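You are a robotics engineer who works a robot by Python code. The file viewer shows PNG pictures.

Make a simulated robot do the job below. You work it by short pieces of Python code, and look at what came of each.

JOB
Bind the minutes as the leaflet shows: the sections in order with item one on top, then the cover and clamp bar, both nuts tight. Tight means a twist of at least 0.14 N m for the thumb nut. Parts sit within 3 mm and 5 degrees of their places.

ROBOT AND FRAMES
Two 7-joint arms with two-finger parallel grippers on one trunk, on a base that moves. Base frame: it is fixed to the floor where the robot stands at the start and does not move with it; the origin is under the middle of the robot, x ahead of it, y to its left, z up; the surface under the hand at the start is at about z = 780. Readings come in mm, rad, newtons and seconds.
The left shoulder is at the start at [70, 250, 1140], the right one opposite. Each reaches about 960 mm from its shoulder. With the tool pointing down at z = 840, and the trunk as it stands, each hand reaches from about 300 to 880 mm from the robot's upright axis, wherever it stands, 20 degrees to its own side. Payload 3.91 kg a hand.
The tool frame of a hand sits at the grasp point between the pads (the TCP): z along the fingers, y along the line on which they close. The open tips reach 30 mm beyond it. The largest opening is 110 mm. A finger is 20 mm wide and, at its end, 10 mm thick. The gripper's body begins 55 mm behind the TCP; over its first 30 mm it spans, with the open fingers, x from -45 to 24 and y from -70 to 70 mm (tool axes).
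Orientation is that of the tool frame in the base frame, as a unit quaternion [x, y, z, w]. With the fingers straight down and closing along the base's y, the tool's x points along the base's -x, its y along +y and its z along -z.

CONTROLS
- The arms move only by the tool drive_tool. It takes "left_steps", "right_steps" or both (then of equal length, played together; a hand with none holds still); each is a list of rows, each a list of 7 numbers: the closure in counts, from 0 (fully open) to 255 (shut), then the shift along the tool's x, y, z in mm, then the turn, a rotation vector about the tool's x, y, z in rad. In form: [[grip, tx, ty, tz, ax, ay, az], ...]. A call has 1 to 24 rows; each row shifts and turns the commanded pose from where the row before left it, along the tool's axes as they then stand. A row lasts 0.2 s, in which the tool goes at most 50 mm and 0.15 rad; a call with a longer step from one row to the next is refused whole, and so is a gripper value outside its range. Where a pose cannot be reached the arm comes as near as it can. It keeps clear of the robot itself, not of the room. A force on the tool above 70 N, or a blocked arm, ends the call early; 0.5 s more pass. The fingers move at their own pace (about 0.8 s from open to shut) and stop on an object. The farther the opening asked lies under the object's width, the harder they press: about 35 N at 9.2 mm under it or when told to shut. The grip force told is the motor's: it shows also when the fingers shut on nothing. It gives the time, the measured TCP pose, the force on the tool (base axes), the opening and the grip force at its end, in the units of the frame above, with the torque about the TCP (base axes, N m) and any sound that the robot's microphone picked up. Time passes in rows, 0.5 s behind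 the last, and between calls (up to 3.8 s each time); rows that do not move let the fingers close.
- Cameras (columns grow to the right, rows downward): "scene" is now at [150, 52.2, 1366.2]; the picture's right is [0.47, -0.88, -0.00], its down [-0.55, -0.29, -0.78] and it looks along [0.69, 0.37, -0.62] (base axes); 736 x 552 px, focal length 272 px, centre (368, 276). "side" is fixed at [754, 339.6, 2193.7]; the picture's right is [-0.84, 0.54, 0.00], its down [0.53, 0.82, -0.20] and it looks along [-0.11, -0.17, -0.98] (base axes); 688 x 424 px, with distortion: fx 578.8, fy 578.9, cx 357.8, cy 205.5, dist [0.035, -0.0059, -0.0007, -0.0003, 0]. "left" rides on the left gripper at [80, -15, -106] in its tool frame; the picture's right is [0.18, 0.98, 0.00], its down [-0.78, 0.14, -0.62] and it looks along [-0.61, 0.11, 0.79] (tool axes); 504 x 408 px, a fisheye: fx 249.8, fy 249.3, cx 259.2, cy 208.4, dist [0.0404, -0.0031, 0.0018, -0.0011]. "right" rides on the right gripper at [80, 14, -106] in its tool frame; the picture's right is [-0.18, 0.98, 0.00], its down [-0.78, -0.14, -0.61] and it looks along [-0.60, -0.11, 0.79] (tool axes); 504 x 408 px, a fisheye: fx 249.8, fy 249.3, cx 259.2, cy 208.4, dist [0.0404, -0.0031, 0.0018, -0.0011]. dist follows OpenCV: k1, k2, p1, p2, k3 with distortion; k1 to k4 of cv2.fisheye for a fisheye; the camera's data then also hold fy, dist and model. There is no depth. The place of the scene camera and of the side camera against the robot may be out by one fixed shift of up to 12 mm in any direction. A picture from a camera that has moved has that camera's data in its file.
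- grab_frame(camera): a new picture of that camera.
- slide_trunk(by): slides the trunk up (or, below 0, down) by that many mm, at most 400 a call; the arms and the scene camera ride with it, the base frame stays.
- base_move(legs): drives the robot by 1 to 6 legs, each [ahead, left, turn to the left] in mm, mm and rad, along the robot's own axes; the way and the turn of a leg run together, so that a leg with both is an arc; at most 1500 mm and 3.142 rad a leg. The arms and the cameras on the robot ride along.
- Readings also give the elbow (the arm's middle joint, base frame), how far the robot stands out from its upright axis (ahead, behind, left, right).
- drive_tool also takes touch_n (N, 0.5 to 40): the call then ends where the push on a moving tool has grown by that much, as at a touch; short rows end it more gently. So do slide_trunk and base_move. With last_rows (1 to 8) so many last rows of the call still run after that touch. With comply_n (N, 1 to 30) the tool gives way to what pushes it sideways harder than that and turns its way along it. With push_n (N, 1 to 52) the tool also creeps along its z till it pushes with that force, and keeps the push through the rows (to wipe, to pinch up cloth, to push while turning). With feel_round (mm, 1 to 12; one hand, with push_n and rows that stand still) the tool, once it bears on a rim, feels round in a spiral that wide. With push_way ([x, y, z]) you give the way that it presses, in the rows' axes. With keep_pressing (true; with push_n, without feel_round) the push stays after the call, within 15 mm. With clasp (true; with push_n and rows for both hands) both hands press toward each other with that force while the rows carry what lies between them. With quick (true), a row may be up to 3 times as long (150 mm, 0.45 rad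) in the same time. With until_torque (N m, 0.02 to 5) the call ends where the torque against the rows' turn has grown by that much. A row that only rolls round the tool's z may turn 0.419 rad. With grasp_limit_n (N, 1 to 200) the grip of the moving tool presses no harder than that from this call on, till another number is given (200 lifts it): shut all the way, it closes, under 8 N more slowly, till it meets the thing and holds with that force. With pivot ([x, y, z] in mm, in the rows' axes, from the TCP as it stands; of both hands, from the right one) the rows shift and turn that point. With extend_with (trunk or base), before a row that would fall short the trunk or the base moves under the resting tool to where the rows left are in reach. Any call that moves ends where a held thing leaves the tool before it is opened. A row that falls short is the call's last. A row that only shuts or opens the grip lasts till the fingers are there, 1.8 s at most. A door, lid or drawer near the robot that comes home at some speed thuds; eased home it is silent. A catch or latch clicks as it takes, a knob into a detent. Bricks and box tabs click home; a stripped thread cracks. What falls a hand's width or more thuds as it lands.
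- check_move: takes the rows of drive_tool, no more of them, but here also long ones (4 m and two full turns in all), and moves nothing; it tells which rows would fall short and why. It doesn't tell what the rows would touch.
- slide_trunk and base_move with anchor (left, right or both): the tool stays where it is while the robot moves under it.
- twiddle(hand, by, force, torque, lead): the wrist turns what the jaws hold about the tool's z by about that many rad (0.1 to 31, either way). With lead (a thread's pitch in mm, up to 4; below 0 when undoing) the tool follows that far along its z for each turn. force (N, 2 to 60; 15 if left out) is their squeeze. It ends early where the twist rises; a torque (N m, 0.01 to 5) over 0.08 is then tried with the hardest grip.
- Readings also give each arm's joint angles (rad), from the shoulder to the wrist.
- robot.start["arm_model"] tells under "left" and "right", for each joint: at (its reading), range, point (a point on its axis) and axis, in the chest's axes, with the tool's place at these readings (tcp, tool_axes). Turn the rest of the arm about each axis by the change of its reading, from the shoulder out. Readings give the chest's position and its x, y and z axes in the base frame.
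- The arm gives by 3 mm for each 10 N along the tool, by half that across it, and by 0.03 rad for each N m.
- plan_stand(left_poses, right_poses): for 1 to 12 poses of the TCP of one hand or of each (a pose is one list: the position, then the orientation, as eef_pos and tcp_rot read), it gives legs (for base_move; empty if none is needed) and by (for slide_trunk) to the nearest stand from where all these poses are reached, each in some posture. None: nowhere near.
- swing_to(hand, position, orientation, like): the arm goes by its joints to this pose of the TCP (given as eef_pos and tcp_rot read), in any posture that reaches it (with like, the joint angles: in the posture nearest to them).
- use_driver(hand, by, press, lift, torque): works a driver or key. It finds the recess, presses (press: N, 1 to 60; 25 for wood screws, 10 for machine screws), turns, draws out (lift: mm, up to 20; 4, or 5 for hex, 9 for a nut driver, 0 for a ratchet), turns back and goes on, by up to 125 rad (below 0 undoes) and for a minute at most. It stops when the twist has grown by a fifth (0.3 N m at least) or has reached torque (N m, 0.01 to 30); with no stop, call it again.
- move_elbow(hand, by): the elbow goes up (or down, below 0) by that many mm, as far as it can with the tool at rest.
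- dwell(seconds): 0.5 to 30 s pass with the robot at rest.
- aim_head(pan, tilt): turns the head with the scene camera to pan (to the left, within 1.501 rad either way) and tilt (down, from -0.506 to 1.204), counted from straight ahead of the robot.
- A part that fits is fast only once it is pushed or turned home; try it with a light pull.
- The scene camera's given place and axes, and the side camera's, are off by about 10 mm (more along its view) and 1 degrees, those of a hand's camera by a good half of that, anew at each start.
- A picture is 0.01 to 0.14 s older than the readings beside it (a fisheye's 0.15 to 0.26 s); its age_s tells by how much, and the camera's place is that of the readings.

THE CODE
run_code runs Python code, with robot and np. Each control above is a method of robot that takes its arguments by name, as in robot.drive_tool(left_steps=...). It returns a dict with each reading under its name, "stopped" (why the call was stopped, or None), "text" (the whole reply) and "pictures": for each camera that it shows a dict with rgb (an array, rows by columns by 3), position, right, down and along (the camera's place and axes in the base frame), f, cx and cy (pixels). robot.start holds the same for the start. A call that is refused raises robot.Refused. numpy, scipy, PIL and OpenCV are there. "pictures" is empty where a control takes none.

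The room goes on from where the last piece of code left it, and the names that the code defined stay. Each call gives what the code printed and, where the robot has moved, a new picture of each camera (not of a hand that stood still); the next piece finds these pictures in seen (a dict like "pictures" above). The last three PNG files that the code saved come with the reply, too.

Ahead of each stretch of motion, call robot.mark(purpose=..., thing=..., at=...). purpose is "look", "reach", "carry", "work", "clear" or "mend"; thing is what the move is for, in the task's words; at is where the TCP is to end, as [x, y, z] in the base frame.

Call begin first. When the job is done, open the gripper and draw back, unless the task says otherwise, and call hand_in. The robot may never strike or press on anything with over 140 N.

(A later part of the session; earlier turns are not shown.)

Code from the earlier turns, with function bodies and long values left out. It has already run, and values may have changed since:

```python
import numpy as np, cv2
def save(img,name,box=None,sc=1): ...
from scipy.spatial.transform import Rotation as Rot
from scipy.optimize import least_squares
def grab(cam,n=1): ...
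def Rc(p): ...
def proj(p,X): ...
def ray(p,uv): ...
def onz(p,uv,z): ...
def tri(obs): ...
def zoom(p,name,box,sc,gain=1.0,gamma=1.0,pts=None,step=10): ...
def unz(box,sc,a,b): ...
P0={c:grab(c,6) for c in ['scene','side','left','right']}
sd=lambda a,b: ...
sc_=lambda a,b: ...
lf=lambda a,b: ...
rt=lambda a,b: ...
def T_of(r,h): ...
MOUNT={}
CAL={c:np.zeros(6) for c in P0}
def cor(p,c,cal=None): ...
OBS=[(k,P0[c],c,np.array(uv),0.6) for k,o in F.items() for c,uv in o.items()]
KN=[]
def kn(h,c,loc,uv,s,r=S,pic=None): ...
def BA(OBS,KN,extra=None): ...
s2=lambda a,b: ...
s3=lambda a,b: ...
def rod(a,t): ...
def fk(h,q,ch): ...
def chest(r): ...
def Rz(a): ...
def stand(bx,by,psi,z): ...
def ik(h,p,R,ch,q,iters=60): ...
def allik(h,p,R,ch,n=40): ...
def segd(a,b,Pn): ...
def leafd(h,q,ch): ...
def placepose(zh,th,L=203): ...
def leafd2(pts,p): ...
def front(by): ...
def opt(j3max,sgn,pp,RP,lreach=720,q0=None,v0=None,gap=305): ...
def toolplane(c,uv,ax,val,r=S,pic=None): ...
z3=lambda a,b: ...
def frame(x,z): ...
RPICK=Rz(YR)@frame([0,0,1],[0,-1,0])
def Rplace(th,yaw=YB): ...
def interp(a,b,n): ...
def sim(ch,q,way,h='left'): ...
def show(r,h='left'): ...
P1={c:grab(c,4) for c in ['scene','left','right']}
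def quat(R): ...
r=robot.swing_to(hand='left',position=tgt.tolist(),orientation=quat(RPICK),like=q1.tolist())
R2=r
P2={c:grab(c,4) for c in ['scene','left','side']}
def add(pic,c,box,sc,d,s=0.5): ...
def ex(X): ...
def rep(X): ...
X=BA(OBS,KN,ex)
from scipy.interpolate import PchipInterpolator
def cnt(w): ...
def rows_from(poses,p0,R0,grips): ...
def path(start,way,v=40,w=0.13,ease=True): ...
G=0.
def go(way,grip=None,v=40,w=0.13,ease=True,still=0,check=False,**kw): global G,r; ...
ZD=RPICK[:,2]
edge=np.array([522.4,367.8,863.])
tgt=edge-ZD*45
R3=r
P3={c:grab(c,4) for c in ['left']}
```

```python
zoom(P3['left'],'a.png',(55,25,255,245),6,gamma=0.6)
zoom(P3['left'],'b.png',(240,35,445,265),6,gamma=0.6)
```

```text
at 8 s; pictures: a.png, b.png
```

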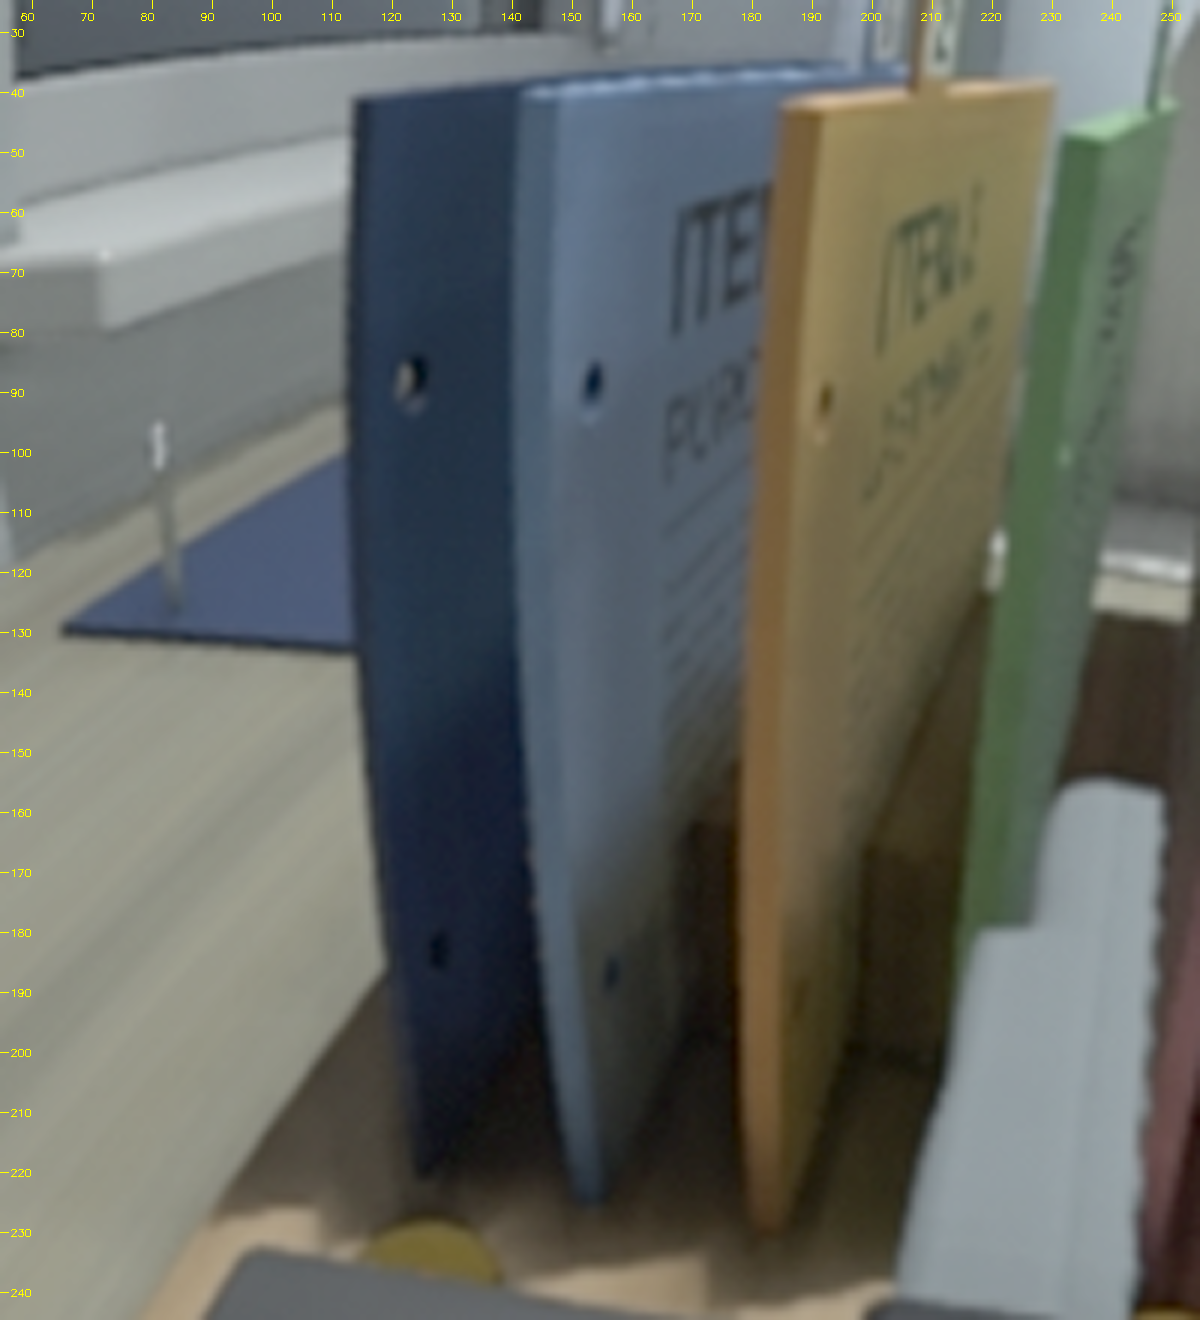

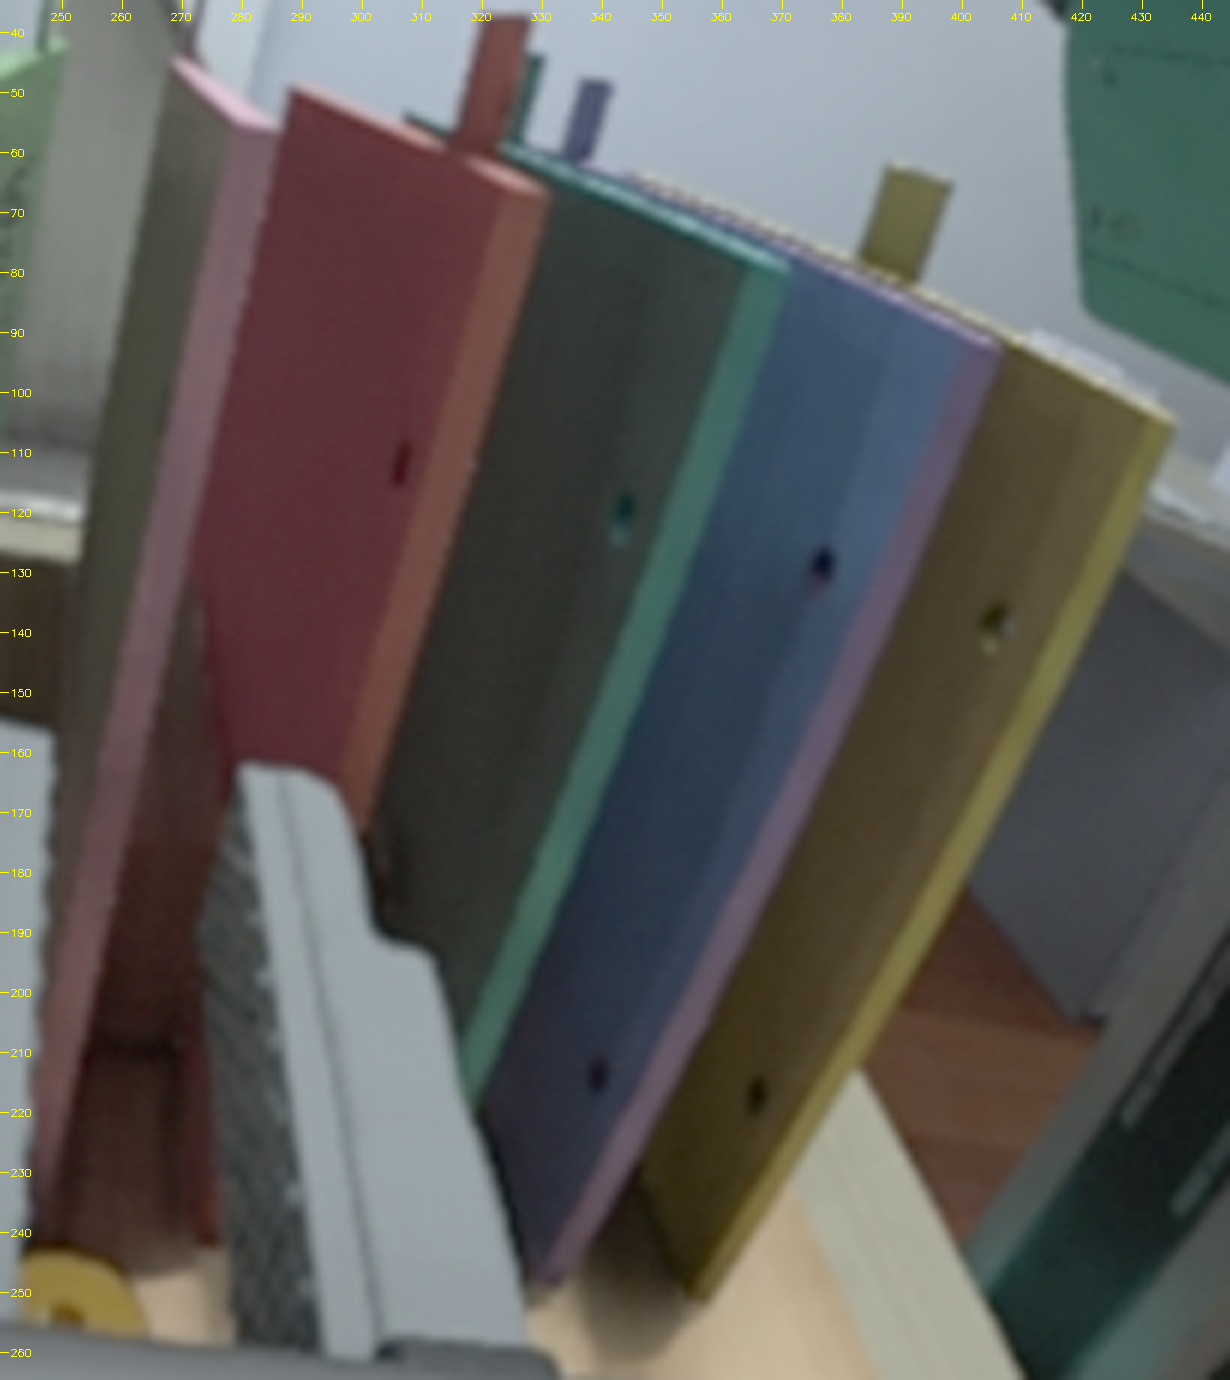

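```python
add(P3['left'],'left',(55,25),6,{'covL':(364,100),'bluL':(540,97),'oraL':(802,107),'greL':(1083,139),'bluB':(591,1208),'oraB':(767,1237),'post2':(157,421),'foot2':(177,611),'base_fl':(60,624),'covH':(412,384),'covh':(438,952),'bluH':(592,393),'bluh':(611,975),'oraH':(824,411),'oraR':(1050,82)})
add(P3['left'],'left',(240,35),6,{'pinL':(256,128),'redL':(528,192),'teaL':(772,266),'purL':(985,345),'yelL':(1163,422),'purB':(541,1285),'yelB':(697,1300),'redH':(402,464),'teaH':(622,518),'purH':(821,570),'yelH':(994,628),'purh':(597,1076),'yelh':(756,1096),'nut1':(68,1316)})
add(P2['left'],'left',(75,55),6,{'covH':(466,300),'bluH':(608,314),'bluh':(602,758),'oraH':(786,333)})
add(P2['left'],'left',(230,55),6,{'redH':(374,421),'teaH':(544,459),'purH':(704,497),'yelH':(851,535),'purh':(547,891)},0.6)
add(P1['left'],'left',(0,0),5,{'bluH':(539,850),'bluh':(684,701),'oraH':(515,741),'covH':(568,932)},0.7)
add(P0['left'],'left',(80,25),7,{},0.7)
for loc,ab,bx in [((10,-8.9,30),(1165,790),(55,25)),((10,8.9,30),(240,763),(240,35)),((-10,8.9,30),(196,930),(240,35))]: kn('left','left',loc,unz(bx,6,*ab),1.2,R3,P3['left'])
def BA(OBS,KN,extra=None,sp=0.6,sa=0.002):
    from scipy.sparse import lil_matrix
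    cn={}
    for o in OBS: cn[o[0]]=cn.get(o[0],0)+1
    OB=[o for o in OBS if cn[o[0]]>1]
    names=sorted(set(o[0] for o in OB)); cams=list(CAL)
    X0=[tri([(cor(p,c),uv) for k,p,c,uv,s in OB if k==n])[0] for n in names]
    sig={c:np.array([3.5]*3+[0.007]*3) if c in('left','right') else np.array([8,8,12]+[0.013]*3) for c in cams}
    groups={}
    for k,p,c,uv,s in OB: groups.setdefault(id(p),[p,c,[],[],[]]); g=groups[id(p)]; g[2].append(names.index(k)); g[3].append(uv); g[4].append(s)
    gl=list(groups.values()); nc=6*len(cams); ng=6*len(gl)
    def res(x):
        cal={c:x[6*i:6*i+6] for i,c in enumerate(cams)}; X=x[nc+ng:].reshape(-1,3); r=[]
        for j,(p,c,ii,uv,s) in enumerate(gl):
            d=x[nc+6*j:nc+6*j+6]; r.append(((proj(cor(p,c,{c:cal[c]+d}),X[ii])-np.array(uv))/np.array(s)[:,None]).ravel())
            r.append(d/np.array([sp]*3+[sa]*3)*(30 if c=='side' else 1))
        for Y,p,c,uv,s in KN: r.append((proj(cor(p,c,cal),Y)[0]-uv)/s)
        for c in cams: r.append(cal[c]/sig[c])
        if extra: r.append(np.array(extra(dict(zip(names,X)))))
        return np.concatenate(r)
    o=least_squares(res,np.concatenate([CAL[c] for c in cams]+[np.zeros(ng)]+X0),loss='soft_l1',f_scale=2,x_scale='jac',max_nfev=25)
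    for i,c in enumerate(cams): CAL[c]=o.x[6*i:6*i+6]; print(c,CAL[c][:3],np.degrees(CAL[c][3:]).round(2).tolist())
    for j,g in enumerate(gl): d=o.x[nc+6*j:nc+6*j+6]; print('  pic',g[1],d[:3],np.degrees(d[3:]).round(2).tolist())
    print('rms',np.sqrt(np.mean(o.fun**2)))
    return dict(zip(names,o.x[nc+ng:].reshape(-1,3)))
X=BA(OBS,KN,ex); rep(X)
```

```text
scene [-4.  -1.1 -1.4] [-0.37, -0.14, -0.03]
side [-7.  -1.3  4.4] [0.2, 0.64, 0.29]
left [-1.7  0.7  6.3] [-0.62, 0.25, -0.1]
right [-0.1  0.8  0.8] [-0.06, -0.23, 0.02]
  pic scene [-0.1  0.1 -0. ] [-0.03, -0.03, 0.04]
  pic left [-0.2 -0.6 -1.1] [0.04, -0.05, -0.02]
  pic side [-0. -0. -0.] [0.0, -0.0, 0.0]
  pic right [-0.1 -0.3 -0.9] [-0.03, 0.08, -0.03]
  pic left [-1.   0.1  0.2] [-0.09, -0.08, 0.09]
  pic left [-0.8 -0.1  1.9] [0.09, 0.02, -0.14]
  pic right [0.2 0.5 0.6] [0.02, -0.09, 0.03]
  pic side [0. 0. 0.] [-0.0, 0.0, -0.0]
  pic left [ 0.6  0.  -5.7] [-0.02, 0.01, 0.04]
rms 0.6734905191053882
base_fl [859.6 202.  785.3] [0.3, 0.8, 0.5, 0.2, 2.3]
base_fr [876.1  -9.2 785.2] [0.6, 0.7, 0.1, 0.8, 0.2, 0.3]
base_nl [709.2 190.2 785.4] [0.3, 0.4, 0.7, 0.3]
base_nr [725.4 -22.  785.4] [0.7, 0.2]
bh1 [527.6 439.4 802.8] [0.1, 1.0, 0.8]
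bh2 [607.6 446.1 803. ] [0.2, 0.3, 0.6]
bluB [604.3 372.5 788.3] [1.2, 0.8, 2.3]
bluH [603.7 359.3 901.2] [4.2, 1.3, 0.4]
bluL [604.  373.1 935.3] [0.2, 0.5, 1.5, 0.4, 6.4]
bluR [620.9 165.8 935.4] [0.6, 0.8, 1.0, 0.9]
bluh [601.9 363.2 823.7] [2.2, 1.1, 0.8]
covH [625.1 363.7 901.9] [4.8, 1.3, 0.5]
covL [624.7 373.4 935. ] [0.7, 0.3, 1.1, 6.2]
covR [641.1 167.8 935.3] [0.5, 0.4, 0.9, 0.5]
dot1 [408.4 427.9 788.5] [0.5, 1.1, 0.8]
dot2 [457.8 431.4 788.4] [0.1, 0.9, 1.0, 0.9]
foot1 [746.1 179.5 785.5] [0.7, 0.5]
foot2 [825.7 185.9 785.6] [0.5, 0.7, 1.7]
greB [550.1 368.2 788.4] [1.6, 0.3, 1.0]
greL [550.2 368.3 935.3] [0.1, 0.1, 1.7, 0.8, 6.0]
greR [567.1 161.6 935.3] [0.5, 0.8, 1.0, 1.1]
leafBL [451.6  36.6 786.7] [0.6, 0.5, 0.7]
leafTL [ 601.5   48.  1045.1] [1.0, 1.1, 0.3, 1.4]
nut1 [516.4 392.1 800.1] [0.2, 0.8, 1.1, 0.8, 1.8]
nut2 [614.2 403.1 799.9] [0.3, 0.6, 1.2, 0.1]
oraB [577.4 370.7 788.4] [1.3, 0.4, 1.7]
oraH [576.4 357.6 901.6] [3.8, 1.3, 0.4]
oraL [577.1 371.  935.4] [0.3, 0.4, 1.5, 0.5, 6.0]
oraR [594.  163.4 935.6] [1.0, 0.7, 1.0, 0.6, 1.9]
pinB [523.3 365.8 788.4] [0.4, 0.9]
pinL [523.4 366.4 935.3] [0.3, 1.4, 0.1, 1.7, 1.0, 6.0]
pinR [540.3 159.3 935.3] [0.6, 0.7, 1.2, 1.1]
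post1 [746.  179.5 841.3] [0.3, 0.7, 0.5, 1.1, 0.8, 1.1, 0.2]
post2 [825.5 185.8 841.1] [0.1, 0.6, 0.9, 0.2, 2.3]
purB [442.9 358.8 788.4] [2.0, 1.5, 1.2, 3.5]
purH [446.6 350.  902.3] [4.8, 1.5]
purL [442.3 359.6 935.3] [0.5, 2.2, 0.3, 1.6, 2.2, 6.4]
purR [460.  153.3 935.3] [0.1, 0.4]
purh [446.4 348.9 822.4] [2.9, 1.8]
redB [496.5 363.3 788.5] [1.5, 0.8, 1.0]
redH [499.7 354.4 902.3] [4.0, 1.6]
redL [496.3 363.9 935.4] [0.1, 1.7, 0.2, 1.6, 1.3, 6.0]
redR [513.7 157.2 935.4] [0.5, 0.6, 1.0, 1.0, 1.2]
teaB [469.3 361.1 788.4] [1.4, 0.9, 1.2]
teaH [473.1 351.7 901.9] [4.4, 1.5]
teaL [469.4 361.8 935.4] [0.1, 1.6, 0.2, 1.5, 1.8, 6.2]
teaR [486.9 155.  935.2] [0.5, 0.3, 1.0]
tray_fl [650.6 496.7 788.4] [0.6, 0.4, 0.3, 1.0]
tray_fr [679.2 159.9 788.4] [0.3, 0.6, 0.4, 0.4]
tray_nl [375.3 473.4 788.3] [1.1, 1.4]
yelB [416.2 356.8 788.5] [1.5, 1.3, 3.1]
yelH [419.2 346.5 901.6] [5.0, 1.4]
yelL [415.7 357.5 935.1] [0.3, 2.0, 0.4, 1.8, 6.4]
yelR [432.3 150.8 935.3] [0.1, 0.4]
known [[0.7, -0.9], [0.6, 0.3], [-1.0, -0.7], [-0.6, 1.0], [0.9, -0.1], [-0.4, -0.8], [0.2, 0.4], [0.1, 0.0], [2.3, 0.6], [2.6, -0.1], [-0.8, 0.2], [-1.0, -1.2], [0.8, 1.1], [0.0, 0.5], [0.1, 0.2]]
at 8 s; pictures: none, as the robot has not moved
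```

```python
g=robot.grab_frame(camera='left'); print(g['text'])
pn=grab('left',4)
print(pn['position'],P3['left']['position'],seen['left']['position'],pn['age_s'],P3['left']['age_s'])
def gray(p): return cv2.cvtColor(p['rgb'],cv2.COLOR_RGB2GRAY)
pts=np.float32([[115,42],[123,88],[153,90],[188,43],[282,56],[406,139],[376,129],[82,98]])
for q in (pn,seen['left']):
    n,st,_=cv2.calcOpticalFlowPyrLK(gray(P3['left']),gray(q),pts,None,winSize=(15,15),maxLevel=2); print((n-pts).round(2).tolist())
```

```text
taken
[524.3 518.5 944.2] [524.3 518.5 944.2] [524.3 518.5 944.2] 0.212 0.212
[[0.019999999552965164, 0.009999999776482582], [0.0, -0.009999999776482582], [-0.0, 0.0], [-0.029999999329447746, -0.0], [0.009999999776482582, 0.009999999776482582], [-0.029999999329447746, 0.009999999776482582], [-0.009999999776482582, -0.009999999776482582], [-0.0, -0.0]]
[[-0.03999999910593033, -0.029999999329447746], [-0.019999999552965164, -0.029999999329447746], [0.009999999776482582, -0.05999999865889549], [0.05999999865889549, -0.0], [-0.029999999329447746, -0.05000000074505806], [0.09000000357627869, 0.009999999776482582], [0.07999999821186066, -0.10000000149011612], [0.009999999776482582, -0.009999999776482582]]
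at 8 s; pictures: none, as the robot has not moved
```

```python
r=robot.dwell(seconds=0.5); show(r); print(r['left_tcp_rot'])
pn=grab('left',4); print(pn['position'])
n,st,_=cv2.calcOpticalFlowPyrLK(gray(P3['left']),gray(pn),pts,None,winSize=(15,15),maxLevel=2); print((n-pts))
```

```text
t 8.9 stop None p [518.9 413.4 864.2] F [0.0, 0.3, 0.5] T [-0.01, 0.0, 0.02] w 17.7 0.1
   q [-0.012, 1.07, -0.195, 1.574, -0.478, 1.389, -1.763] elb [136.2, 620.7, 940.6] chest [54.4, 21.7, 1140.1] []
[0.521, -0.478, 0.522, 0.477]
[524.2 518.7 944.5]
[[-2.9 -3.1]
 [-2.6 -1.6]
 [-2.  -2.3]
 [-1.1 -3.6]
 [ 1.5 -3.1]
 [ 4.1 -0.9]
 [ 3.3 -0.8]
 [-1.1 -0.9]]
at 9 s; pictures: scene, left, side
```

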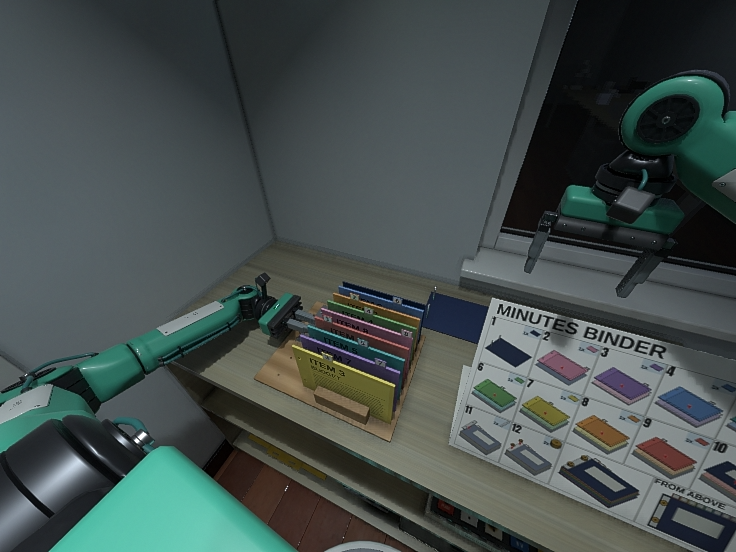

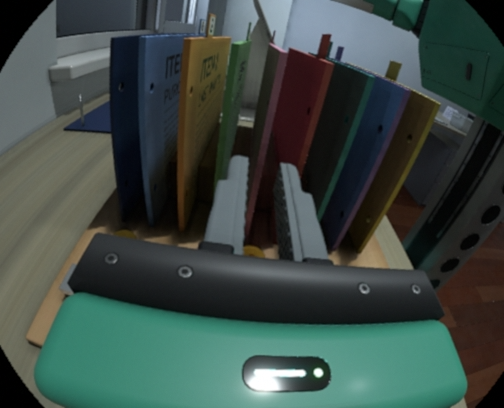

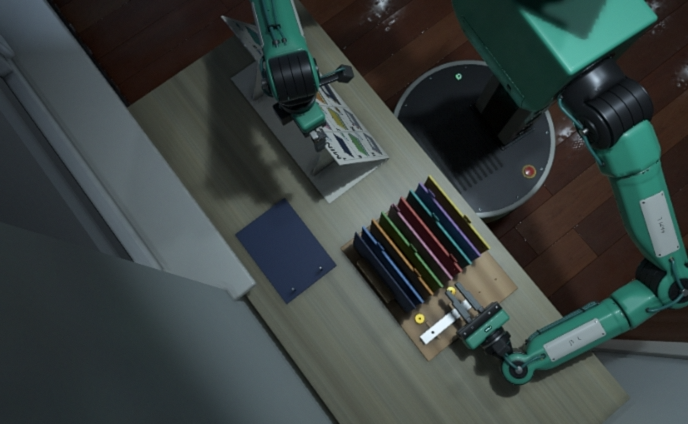

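```python
def flow(a,b,pts,win=13):
    up=lambda p:cv2.resize(gray(p),None,fx=2,fy=2,interpolation=cv2.INTER_CUBIC)
    q=(np.float32(pts)+0.5)*2-0.5
    n,st,_=cv2.calcOpticalFlowPyrLK(up(a),up(b),np.float32(q),None,winSize=(win*2+1,)*2,maxLevel=3); return (n+0.5)/2-0.5
old=P3['left']; idx=[i for i,o in enumerate(OBS) if o[1] is old]
nw=flow(old,pn,[OBS[i][3] for i in idx])
for i,u in zip(idx,nw):
    k,p,c,uv,s=OBS[i]; print(k,(u-uv),end='; '); OBS[i]=(k,pn,c,np.array(u,float),s if k not in('nut1','purB') else 3)
P3['left']=pn; R3=r
X=BA(OBS,KN,ex); rep(X)
```

```text
covL [-2.8 -3.2]; bluL [-2.5 -3.3]; oraL [-1.1 -3.6]; greL [ 0.2 -3.5]; bluB [-2.1  1. ]; oraB [-1.2  1.3]; post2 [-1.1 -1. ]; foot2 [-1.2 -0.7]; base_fl [-1.2 -0.6]; covH [-2.6 -1.7]; covh [-2.3  0.3]; bluH [-1.9 -2.3]; bluh [-1.6  0.3]; oraH [-1.2 -2. ]; oraR [-0.2 -1.6]; pinL [ 1.5 -3.2]; redL [ 2.9 -2.5]; teaL [ 3.2 -1.8]; purL [ 4.  -1.3]; yelL [ 4.5 -1.2]; purB [0.5 1.3]; yelB [2.1 1.3]; redH [ 1.7 -1.6]; teaH [2.2 0.7]; purH [ 3.3 -0.9]; yelH [ 4.2 -0.9]; purh [2.  0.2]; yelh [ 3.1 -2. ]; nut1 [0.1 0. ]; scene [-4.2 -1.  -1.4] [-0.36, -0.13, -0.03]
side [-7.5 -0.9  4.8] [0.22, 0.67, 0.29]
left [-1.7  0.6  6.6] [-0.62, 0.25, -0.11]
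right [-0.2  0.8  0.8] [-0.03, -0.2, 0.02]
  pic scene [-0.1  0.1 -0. ] [-0.03, -0.04, 0.04]
  pic left [-0.1 -0.7 -1.2] [0.04, -0.04, -0.01]
  pic side [-0.  0. -0.] [-0.0, -0.0, 0.0]
  pic right [-0.1 -0.3 -0.9] [-0.03, 0.08, -0.03]
  pic left [-0.9  0.3  0.1] [-0.09, -0.07, 0.1]
  pic left [-0.7 -0.1  1.7] [0.09, 0.02, -0.12]
  pic right [0.2 0.5 0.6] [0.02, -0.09, 0.03]
  pic side [ 0. -0.  0.] [0.0, 0.0, -0.0]
  pic left [ 0.3 -0.4 -1.4] [-0.01, -0.0, 0.01]
rms 0.5359103791525252
base_fl [859.2 202.1 785.4] [0.3, 0.8, 0.5, 0.2, 0.8]
base_fr [875.7  -8.9 785.3] [0.5, 0.7, 0.1, 0.7, 0.2, 0.3]
base_nl [708.9 190.4 785.5] [0.2, 0.4, 0.7, 0.3]
base_nr [725.1 -21.8 785.5] [0.6, 0.2]
bh1 [527.4 439.6 802.8] [0.1, 1.1, 0.6]
bh2 [607.4 446.2 802.9] [0.2, 0.4, 0.6]
bluB [604.3 372.9 788.5] [1.4, 0.9, 0.7]
bluH [603.4 359.7 901.3] [1.2, 1.3, 0.5]
bluL [603.9 373.2 935.2] [0.2, 0.5, 1.6, 0.5, 2.1]
bluR [620.7 165.9 935.2] [0.6, 0.9, 1.0, 0.9]
bluh [601.6 363.4 823.8] [0.7, 1.2, 0.7]
covH [625.  363.8 901.7] [1.6, 1.4, 0.7]
covL [624.5 373.5 934.9] [0.7, 0.3, 1.0, 1.7]
covR [641.  167.9 935.2] [0.5, 0.4, 0.9, 0.5]
dot1 [408.3 428.  788.7] [0.5, 1.2, 0.8]
dot2 [457.6 431.6 788.6] [0.1, 1.0, 1.0, 0.7]
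foot1 [745.8 179.7 785.6] [0.7, 0.4]
foot2 [825.3 186.  785.7] [0.5, 0.7, 0.4]
greB [549.9 368.5 788.6] [1.5, 0.2, 1.1]
greL [550.  368.4 935.2] [0.1, 0.1, 1.6, 0.7, 2.1]
greR [567.  161.8 935.2] [0.5, 0.9, 1.1, 1.1]
leafBL [451.4  36.8 786.7] [0.5, 0.6, 0.7]
leafTL [ 601.4   48.1 1044.9] [0.9, 1.1, 0.3, 1.4]
nut1 [516.4 392.3 799.9] [0.2, 0.9, 1.3, 0.7, 2.2]
nut2 [614.  403.2 800. ] [0.3, 0.7, 1.3, 0.1]
oraB [577.2 371.1 788.6] [1.4, 0.5, 0.6]
oraH [576.2 357.9 901.5] [1.3, 1.3, 0.4]
oraL [576.9 371.1 935.3] [0.3, 0.5, 1.4, 0.4, 1.9]
oraR [594.  163.7 935.4] [1.0, 0.7, 1.0, 0.7, 0.3]
pinB [523.1 366.1 788.6] [0.2, 1.0]
pinL [523.2 366.5 935.3] [0.2, 1.5, 0.1, 1.6, 0.8, 2.1]
pinR [540.1 159.5 935.2] [0.6, 0.7, 1.3, 1.0]
post1 [745.7 179.7 841.3] [0.3, 0.7, 0.4, 1.1, 0.7, 1.1, 0.2]
post2 [825.2 185.9 841.1] [0.1, 0.5, 0.9, 0.1, 0.7]
purB [442.4 359.2 788.7] [1.6, 1.0, 1.4, 3.4]
purH [446.6 350.4 902.4] [1.5, 1.3]
purL [442.2 359.7 935.1] [0.5, 2.4, 0.3, 1.5, 1.9, 2.1]
purR [459.9 153.5 935.2] [0.2, 0.5]
purh [445.3 346.4 821. ] [0.9, 1.4]
redB [496.3 363.6 788.7] [1.6, 0.6, 0.9]
redH [499.7 354.3 902.2] [1.5, 1.6]
redL [496.1 364.1 935.3] [0.1, 1.8, 0.3, 1.5, 1.1, 2.1]
redR [513.5 157.4 935.3] [0.5, 0.6, 1.0, 1.0, 1.1]
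teaB [469.1 361.4 788.6] [1.3, 0.7, 1.2]
teaH [471.  345.5 899.3] [1.6, 1.6]
teaL [469.3 361.8 935.1] [0.1, 1.7, 0.2, 1.7, 1.6, 2.2]
teaR [486.7 155.2 935.1] [0.5, 0.4, 1.0]
tray_fl [650.3 496.9 788.6] [0.6, 0.5, 0.2, 1.0]
tray_fr [678.9 160.1 788.6] [0.3, 0.6, 0.4, 0.4]
tray_nl [375.1 473.5 788.5] [1.2, 1.5]
yelB [416.2 357.  788.7] [1.4, 1.4, 0.8]
yelH [420.5 349.6 902.7] [1.5, 1.3]
yelL [415.6 357.7 935.1] [0.3, 2.2, 0.5, 1.6, 1.8]
yelR [432.1 150.9 935.2] [0.1, 0.4]
known [[0.6, -0.9], [0.5, 0.4], [-1.0, -0.7], [-0.5, 1.0], [0.9, -0.2], [-0.4, -0.8], [0.2, 0.4], [0.1, -0.0], [2.2, 0.6], [2.4, 0.0], [-0.7, 0.3], [-0.9, -1.1], [0.8, 1.1], [0.0, 0.6], [0.1, 0.4]]
at 9 s; pictures: none, as the robot has not moved
```

```python
edge=np.array([523.2,365.8,861.3])
tgt=edge-ZD*6
robot.mark(purpose='reach',thing='section item 8',at=tgt.tolist())
st=T_of(r,'left'); poses=path(st,[(tgt,RPICK)],v=15)
rows=rows_from(poses,*st,[G]*len(poses))+[[G,0,0,0,0,0,0],[255,0,0,0,0,0,0],[255,0,0,0,0,0,0]]
r=robot.drive_tool(left_steps=rows); G=255.; show(r); print(tgt,r['left_tcp_rot'])
R4=r; P4=grab('left',4)
zoom(P4,'a.png',(40,0,490,290),3,gamma=0.65,step=20)
```

```text
t 10.7 stop None p [522.7 371.  859.8] F [-0.1, -0.9, 0.6] T [0.01, 0.01, -0.02] w 4.2 34.6
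   q [0.009, 1.028, -0.234, 1.646, -0.524, 1.302, -1.733] elb [142.9, 610.3, 931.4] chest [54.4, 21.6, 1140.1] []
[522.7 371.8 861.3] [0.52, -0.479, 0.521, 0.478]
at 11 s; pictures: scene, left, side, a.png
```

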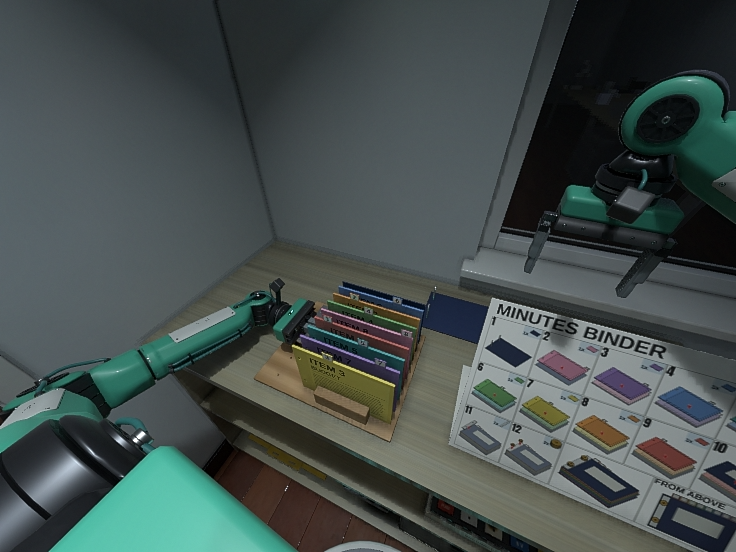

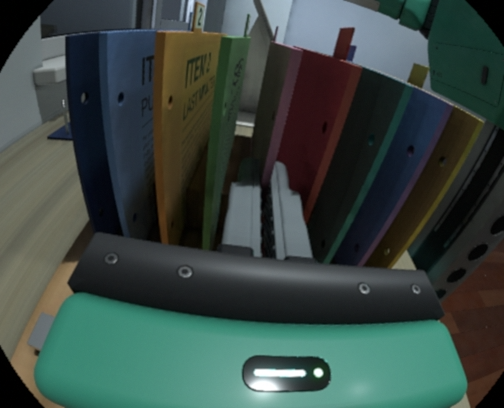

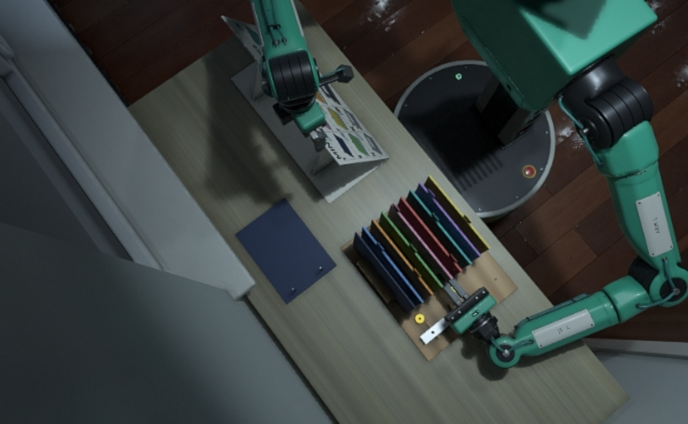

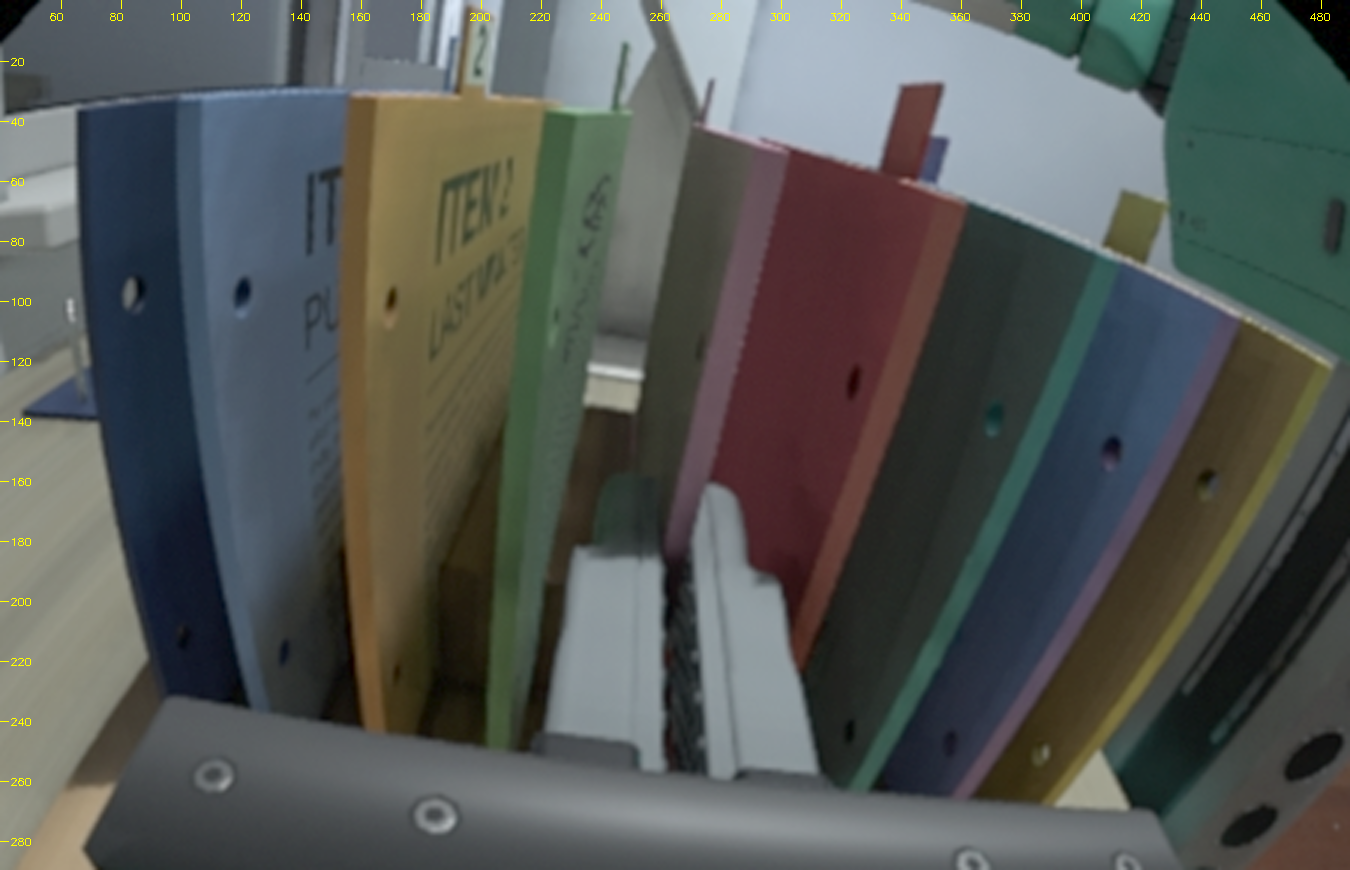

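```python
zoom(P4,'a.png',(40,20,270,250),5,gamma=0.6)
zoom(P4,'b.png',(245,25,495,275),5,gamma=0.55)
```

```text
at 11 s; pictures: a.png, b.png
```

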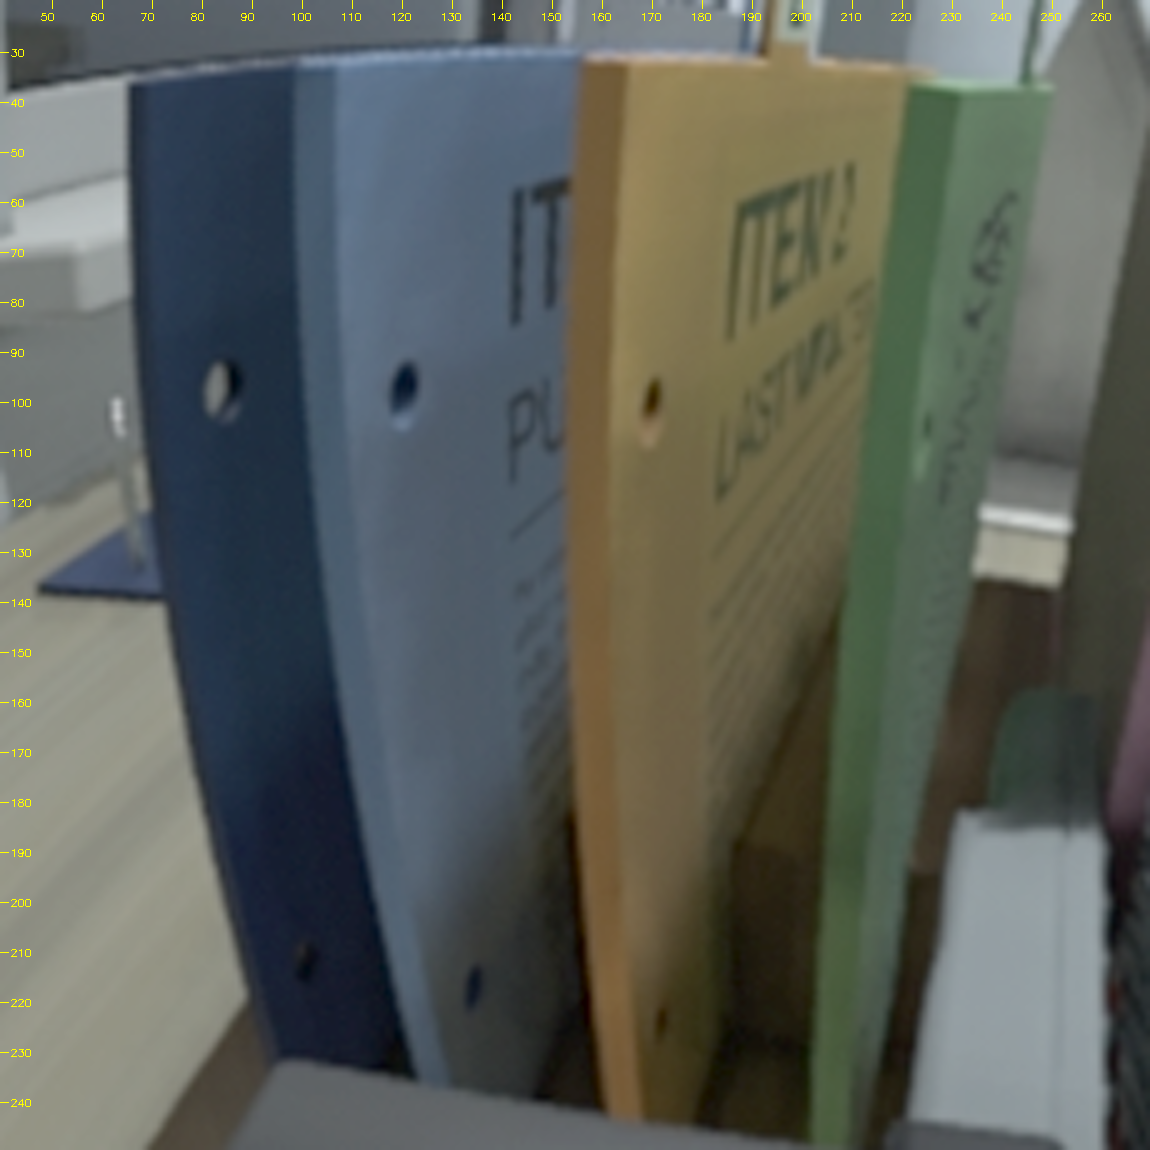

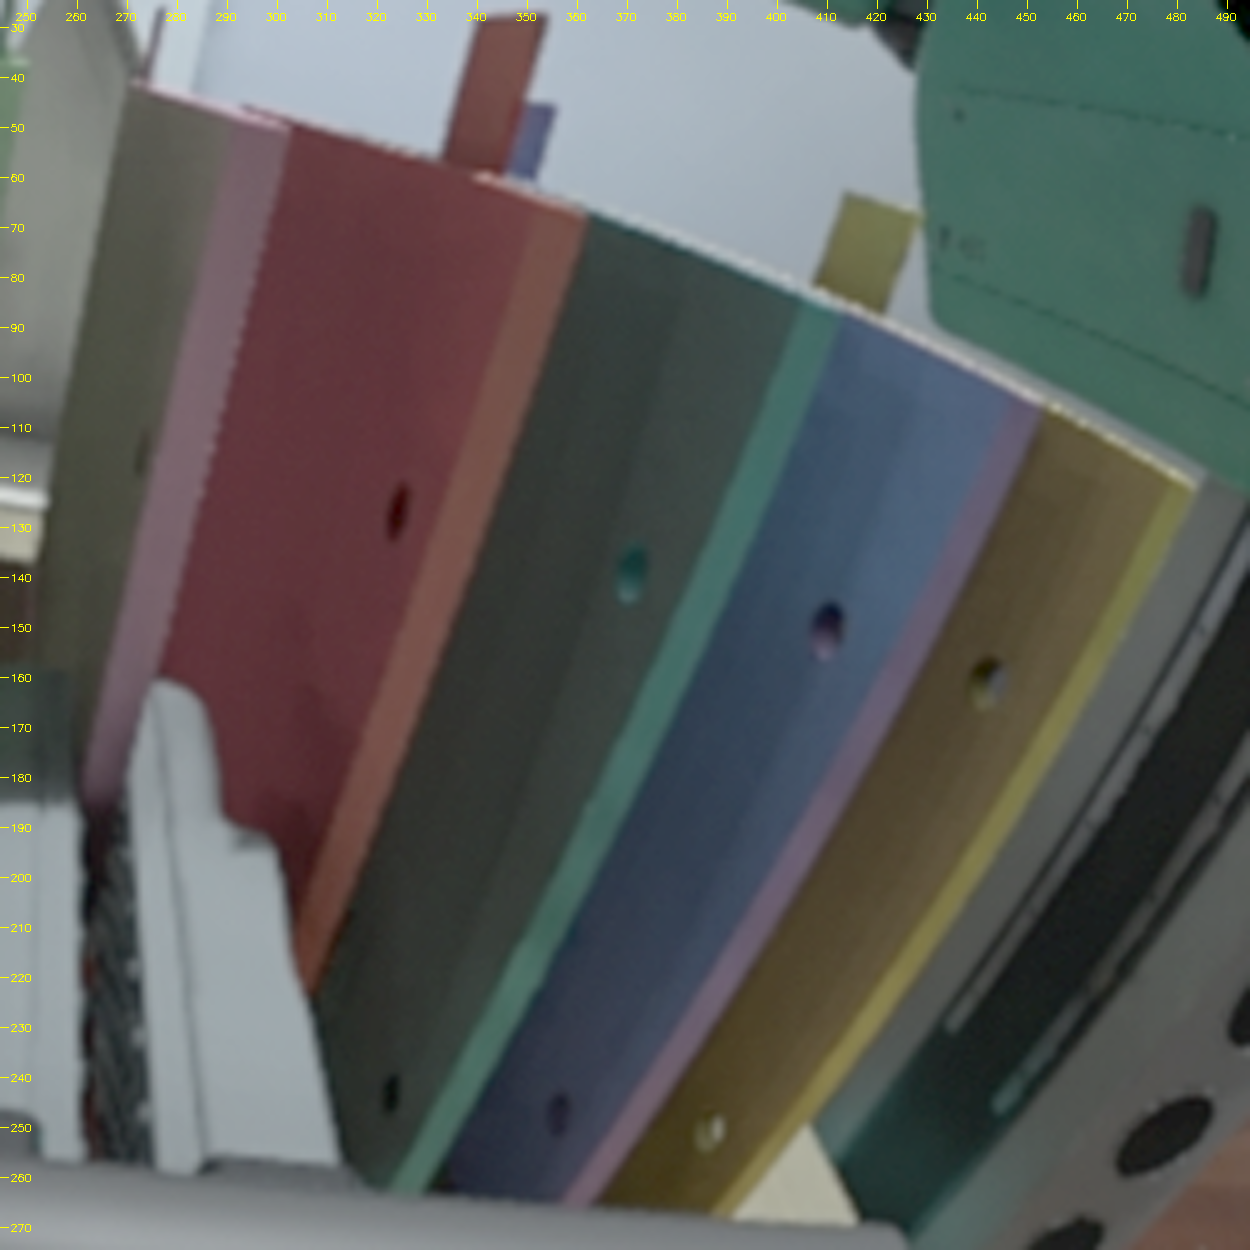

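```python
OBS[:]=[o for o in OBS if not(o[1] is P3['left'] and o[0] in('teaH','yelh','purB','nut1'))]
add(P4,'left',(40,20),5,{'covL':(139,86),'bluL':(317,65),'oraL':(605,64),'greL':(933,90),'post2':(116,396),'foot2':(137,570),'base_fl':(37,586),'covH':(223,391),'covh':(304,960),'bluH':(403,396),'bluh':(474,987),'oraH':(651,413),'orah':(662,1026),'greR':(1046,88)})
add(P4,'left',(245,25),5,{'pinL':(261,124),'redL':(561,204),'teaL':(827,307),'purL':(1030,401),'yelL':(1184,485),'redH':(398,513),'teaH':(630,575),'purH':(827,631),'yelH':(987,683),'purh':(558,1114),'yelh':(710,1132),'teah':(391,1094)})
add(P3['left'],'left',(240,35),6,{'teaH':(622+15,518-7),'yelh':(756+14,1096+1)},0.7)
NAMES=['yel','pur','tea','red','pin','gre','ora','blu','cov']
ex0=ex
def ex2(X):
    r=ex0(X)
    H=[k for k in X if k[-1]=='H' and len(k)==4]; h=[k for k in X if k[-1]=='h' and len(k)==4]
    top=np.mean([X[n+'L'][2] for n in NAMES]); bot=X['dot1'][2]
    r+=[(X[k][2]-(top+bot)/2-40)/0.4 for k in H]+[(X[k][2]-(top+bot)/2+40)/0.4 for k in h]
    d=np.array([(X[k]-X[k[:3]+'L'])@ZD for k in H+h]); r+=list((d-d.mean())/0.5)
    r+=[(top-bot-148)/0.5,(np.linalg.norm(X['post2']-X['post1'])-80)/0.3]
    return r
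X=BA(OBS,KN,ex2,sp=0.8); rep(X)
print([(k,round((X[k]-X[k[:3]+'L'])@ZD,1)) for k in X if k[-1] in 'Hh' and len(k)==4])
```

```text
scene [-4.1 -1.1 -1.7] [-0.39, -0.14, -0.06]
side [-6.7 -1.7  4.3] [0.2, 0.63, 0.29]
left [-1.7  0.6  6.2] [-0.65, 0.24, -0.07]
right [-0.1  0.7  0.8] [-0.06, -0.27, -0.04]
  pic scene [-0.1  0.2 -0.1] [-0.05, -0.02, 0.03]
  pic left [-0.2 -1.  -1.6] [0.04, -0.03, -0.02]
  pic side [-0. -0. -0.] [-0.0, -0.0, 0.0]
  pic right [-0.3 -0.4 -1.3] [-0.05, 0.06, -0.03]
  pic left [-0.9  0.5  0.2] [-0.09, -0.05, 0.09]
  pic left [-1.  -0.3  1.8] [0.11, 0.03, -0.12]
  pic right [0.2 0.5 0.8] [0.04, -0.09, 0.02]
  pic side [ 0. -0.  0.] [0.0, 0.0, -0.0]
  pic left [ 0.4 -0.2 -0.9] [-0.04, -0.0, 0.01]
  pic left [-0.6 -0.2 -0.9] [0.01, -0.04, 0.02]
rms 0.5447719075384089
base_fl [859.4 201.7 784.8] [0.3, 0.8, 0.3, 0.2, 0.4, 1.2]
base_fr [875.9  -9.7 784.7] [0.5, 0.6, 0.2, 0.7, 0.3, 0.3]
base_nl [709.  189.8 784.9] [0.2, 0.3, 0.7, 0.3]
base_nr [725.3 -22.4 784.9] [0.6, 0.2]
bh1 [527.3 439.2 802.1] [0.1, 1.4, 0.6]
bh2 [607.4 445.9 802.5] [0.2, 0.6, 0.8]
bluB [604.6 372.2 787.4] [1.4, 0.9, 0.3]
bluH [603.2 360.2 901.1] [0.6, 1.3, 1.0, 2.1]
bluL [604.  372.5 935. ] [0.3, 0.5, 1.6, 0.5, 1.5, 2.7]
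bluR [620.6 165.5 935. ] [0.6, 0.9, 1.0, 0.9]
bluh [603.  360.3 821.2] [0.5, 1.3, 1.3, 1.7]
covH [625.8 362.2 901. ] [0.9, 1.5, 0.7, 2.1]
covL [624.  373.9 934.6] [1.1, 0.1, 1.0, 0.9, 2.7]
covR [640.9 167.5 934.9] [0.5, 0.5, 0.8, 0.6]
covh [629.8 362.4 821. ] [0.5, 1.6]
dot1 [407.9 427.7 787.3] [0.5, 1.5, 1.0]
dot2 [457.4 431.3 787.5] [0.1, 1.3, 1.2, 0.7]
foot1 [745.8 179.1 785. ] [0.9, 0.5]
foot2 [825.7 185.6 785.1] [0.7, 0.7, 0.2, 0.3]
greB [549.9 367.8 787.5] [1.5, 0.3, 1.4]
greL [550.  367.9 934.8] [0.2, 0.3, 1.9, 0.6, 1.3, 2.5]
greR [566.8 161.3 935. ] [0.5, 0.9, 1.1, 1.0, 0.9]
leafBL [451.2  36.1 786.3] [0.6, 0.4, 0.8]
leafTL [ 601.3   47.8 1045. ] [1.0, 1.1, 0.2, 1.4]
nut1 [516.3 391.8 798.9] [0.3, 1.2, 1.4, 0.6]
nut2 [614.2 402.8 799.2] [0.3, 0.9, 1.2, 0.2]
oraB [577.4 370.4 787.4] [1.4, 0.6, 0.3]
oraH [576.  358.  901.2] [0.7, 1.4, 0.7, 2.2]
oraL [576.9 370.4 934.9] [0.3, 0.4, 1.6, 0.1, 1.0, 2.9]
oraR [593.8 163.2 935.1] [0.9, 0.7, 1.0, 0.6, 0.1]
pinB [523.1 365.5 787.5] [0.2, 1.2]
pinL [522.7 366.2 935. ] [0.1, 2.0, 0.2, 1.6, 0.4, 2.0, 3.1]
pinR [540.  159.  934.9] [0.6, 0.8, 1.3, 1.0]
post1 [745.7 179.1 841. ] [0.3, 0.7, 0.5, 1.0, 0.8, 1.1, 0.2]
post2 [825.5 185.5 840.9] [0.1, 0.6, 0.8, 0.2, 0.5, 1.0]
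purB [442.  358.5 787.6] [1.7, 0.9, 1.8]
purH [445.1 347.4 901.2] [0.9, 1.2, 0.8]
purL [441.8 359.3 934.8] [0.5, 2.8, 0.4, 1.6, 1.7, 1.7, 0.9]
purR [459.7 153.  934.9] [0.1, 0.5]
purh [445.6 347.4 821.1] [0.8, 1.7, 0.4]
redB [496.1 363.  787.5] [1.7, 0.6, 1.2]
redH [499.1 351.6 901.1] [1.0, 1.5, 1.3]
redL [496.  363.5 935.1] [0.0, 2.1, 0.3, 1.7, 1.0, 1.6, 0.9]
redR [513.3 156.9 935. ] [0.5, 0.7, 1.1, 1.1, 1.0]
teaB [468.8 360.7 787.5] [1.4, 0.6, 1.5]
teaH [472.2 349.8 901. ] [1.5, 1.0, 1.1]
teaL [468.9 361.5 934.9] [0.2, 2.1, 0.3, 1.8, 1.3, 2.0, 1.4]
teaR [486.5 154.7 934.9] [0.4, 0.4, 1.1]
tray_fl [650.7 496.7 787.5] [0.6, 0.7, 0.4, 1.2]
tray_fr [679.1 159.6 787.5] [0.3, 0.5, 0.5, 0.5]
tray_nl [374.6 473.4 787.4] [1.1, 1.8]
yelB [415.6 356.4 787.6] [1.6, 1.7, 0.8]
yelH [417.9 345.3 901.2] [0.7, 1.1, 0.5]
yelL [415.1 357.2 934.8] [0.3, 2.7, 0.5, 1.7, 1.4, 0.9]
yelR [432.  150.4 934.9] [0.1, 0.4]
yelh [418.  345.4 821.1] [0.6, 1.6]
known [[0.8, -0.9], [0.7, 0.3], [-0.9, -0.6], [-0.4, 1.2], [0.8, -0.2], [-0.6, -0.8], [0.3, 0.2], [0.1, -0.1], [2.3, 0.7], [2.6, 0.0], [-0.8, 0.2], [-1.0, -1.2], [0.8, 1.1], [0.0, 0.6], [0.1, 0.2]]
[('bluH', np.float64(12.2)), ('bluh', np.float64(12.1)), ('covH', np.float64(11.9)), ('covh', np.float64(12.0)), ('oraH', np.float64(12.2)), ('purH', np.float64(12.1)), ('purh', np.float64(12.1)), ('redH', np.float64(12.1)), ('teaH', np.float64(12.0)), ('yelH', np.float64(12.1)), ('yelh', np.float64(12.0))]
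at 11 s; pictures: none, as the robot has not moved
```

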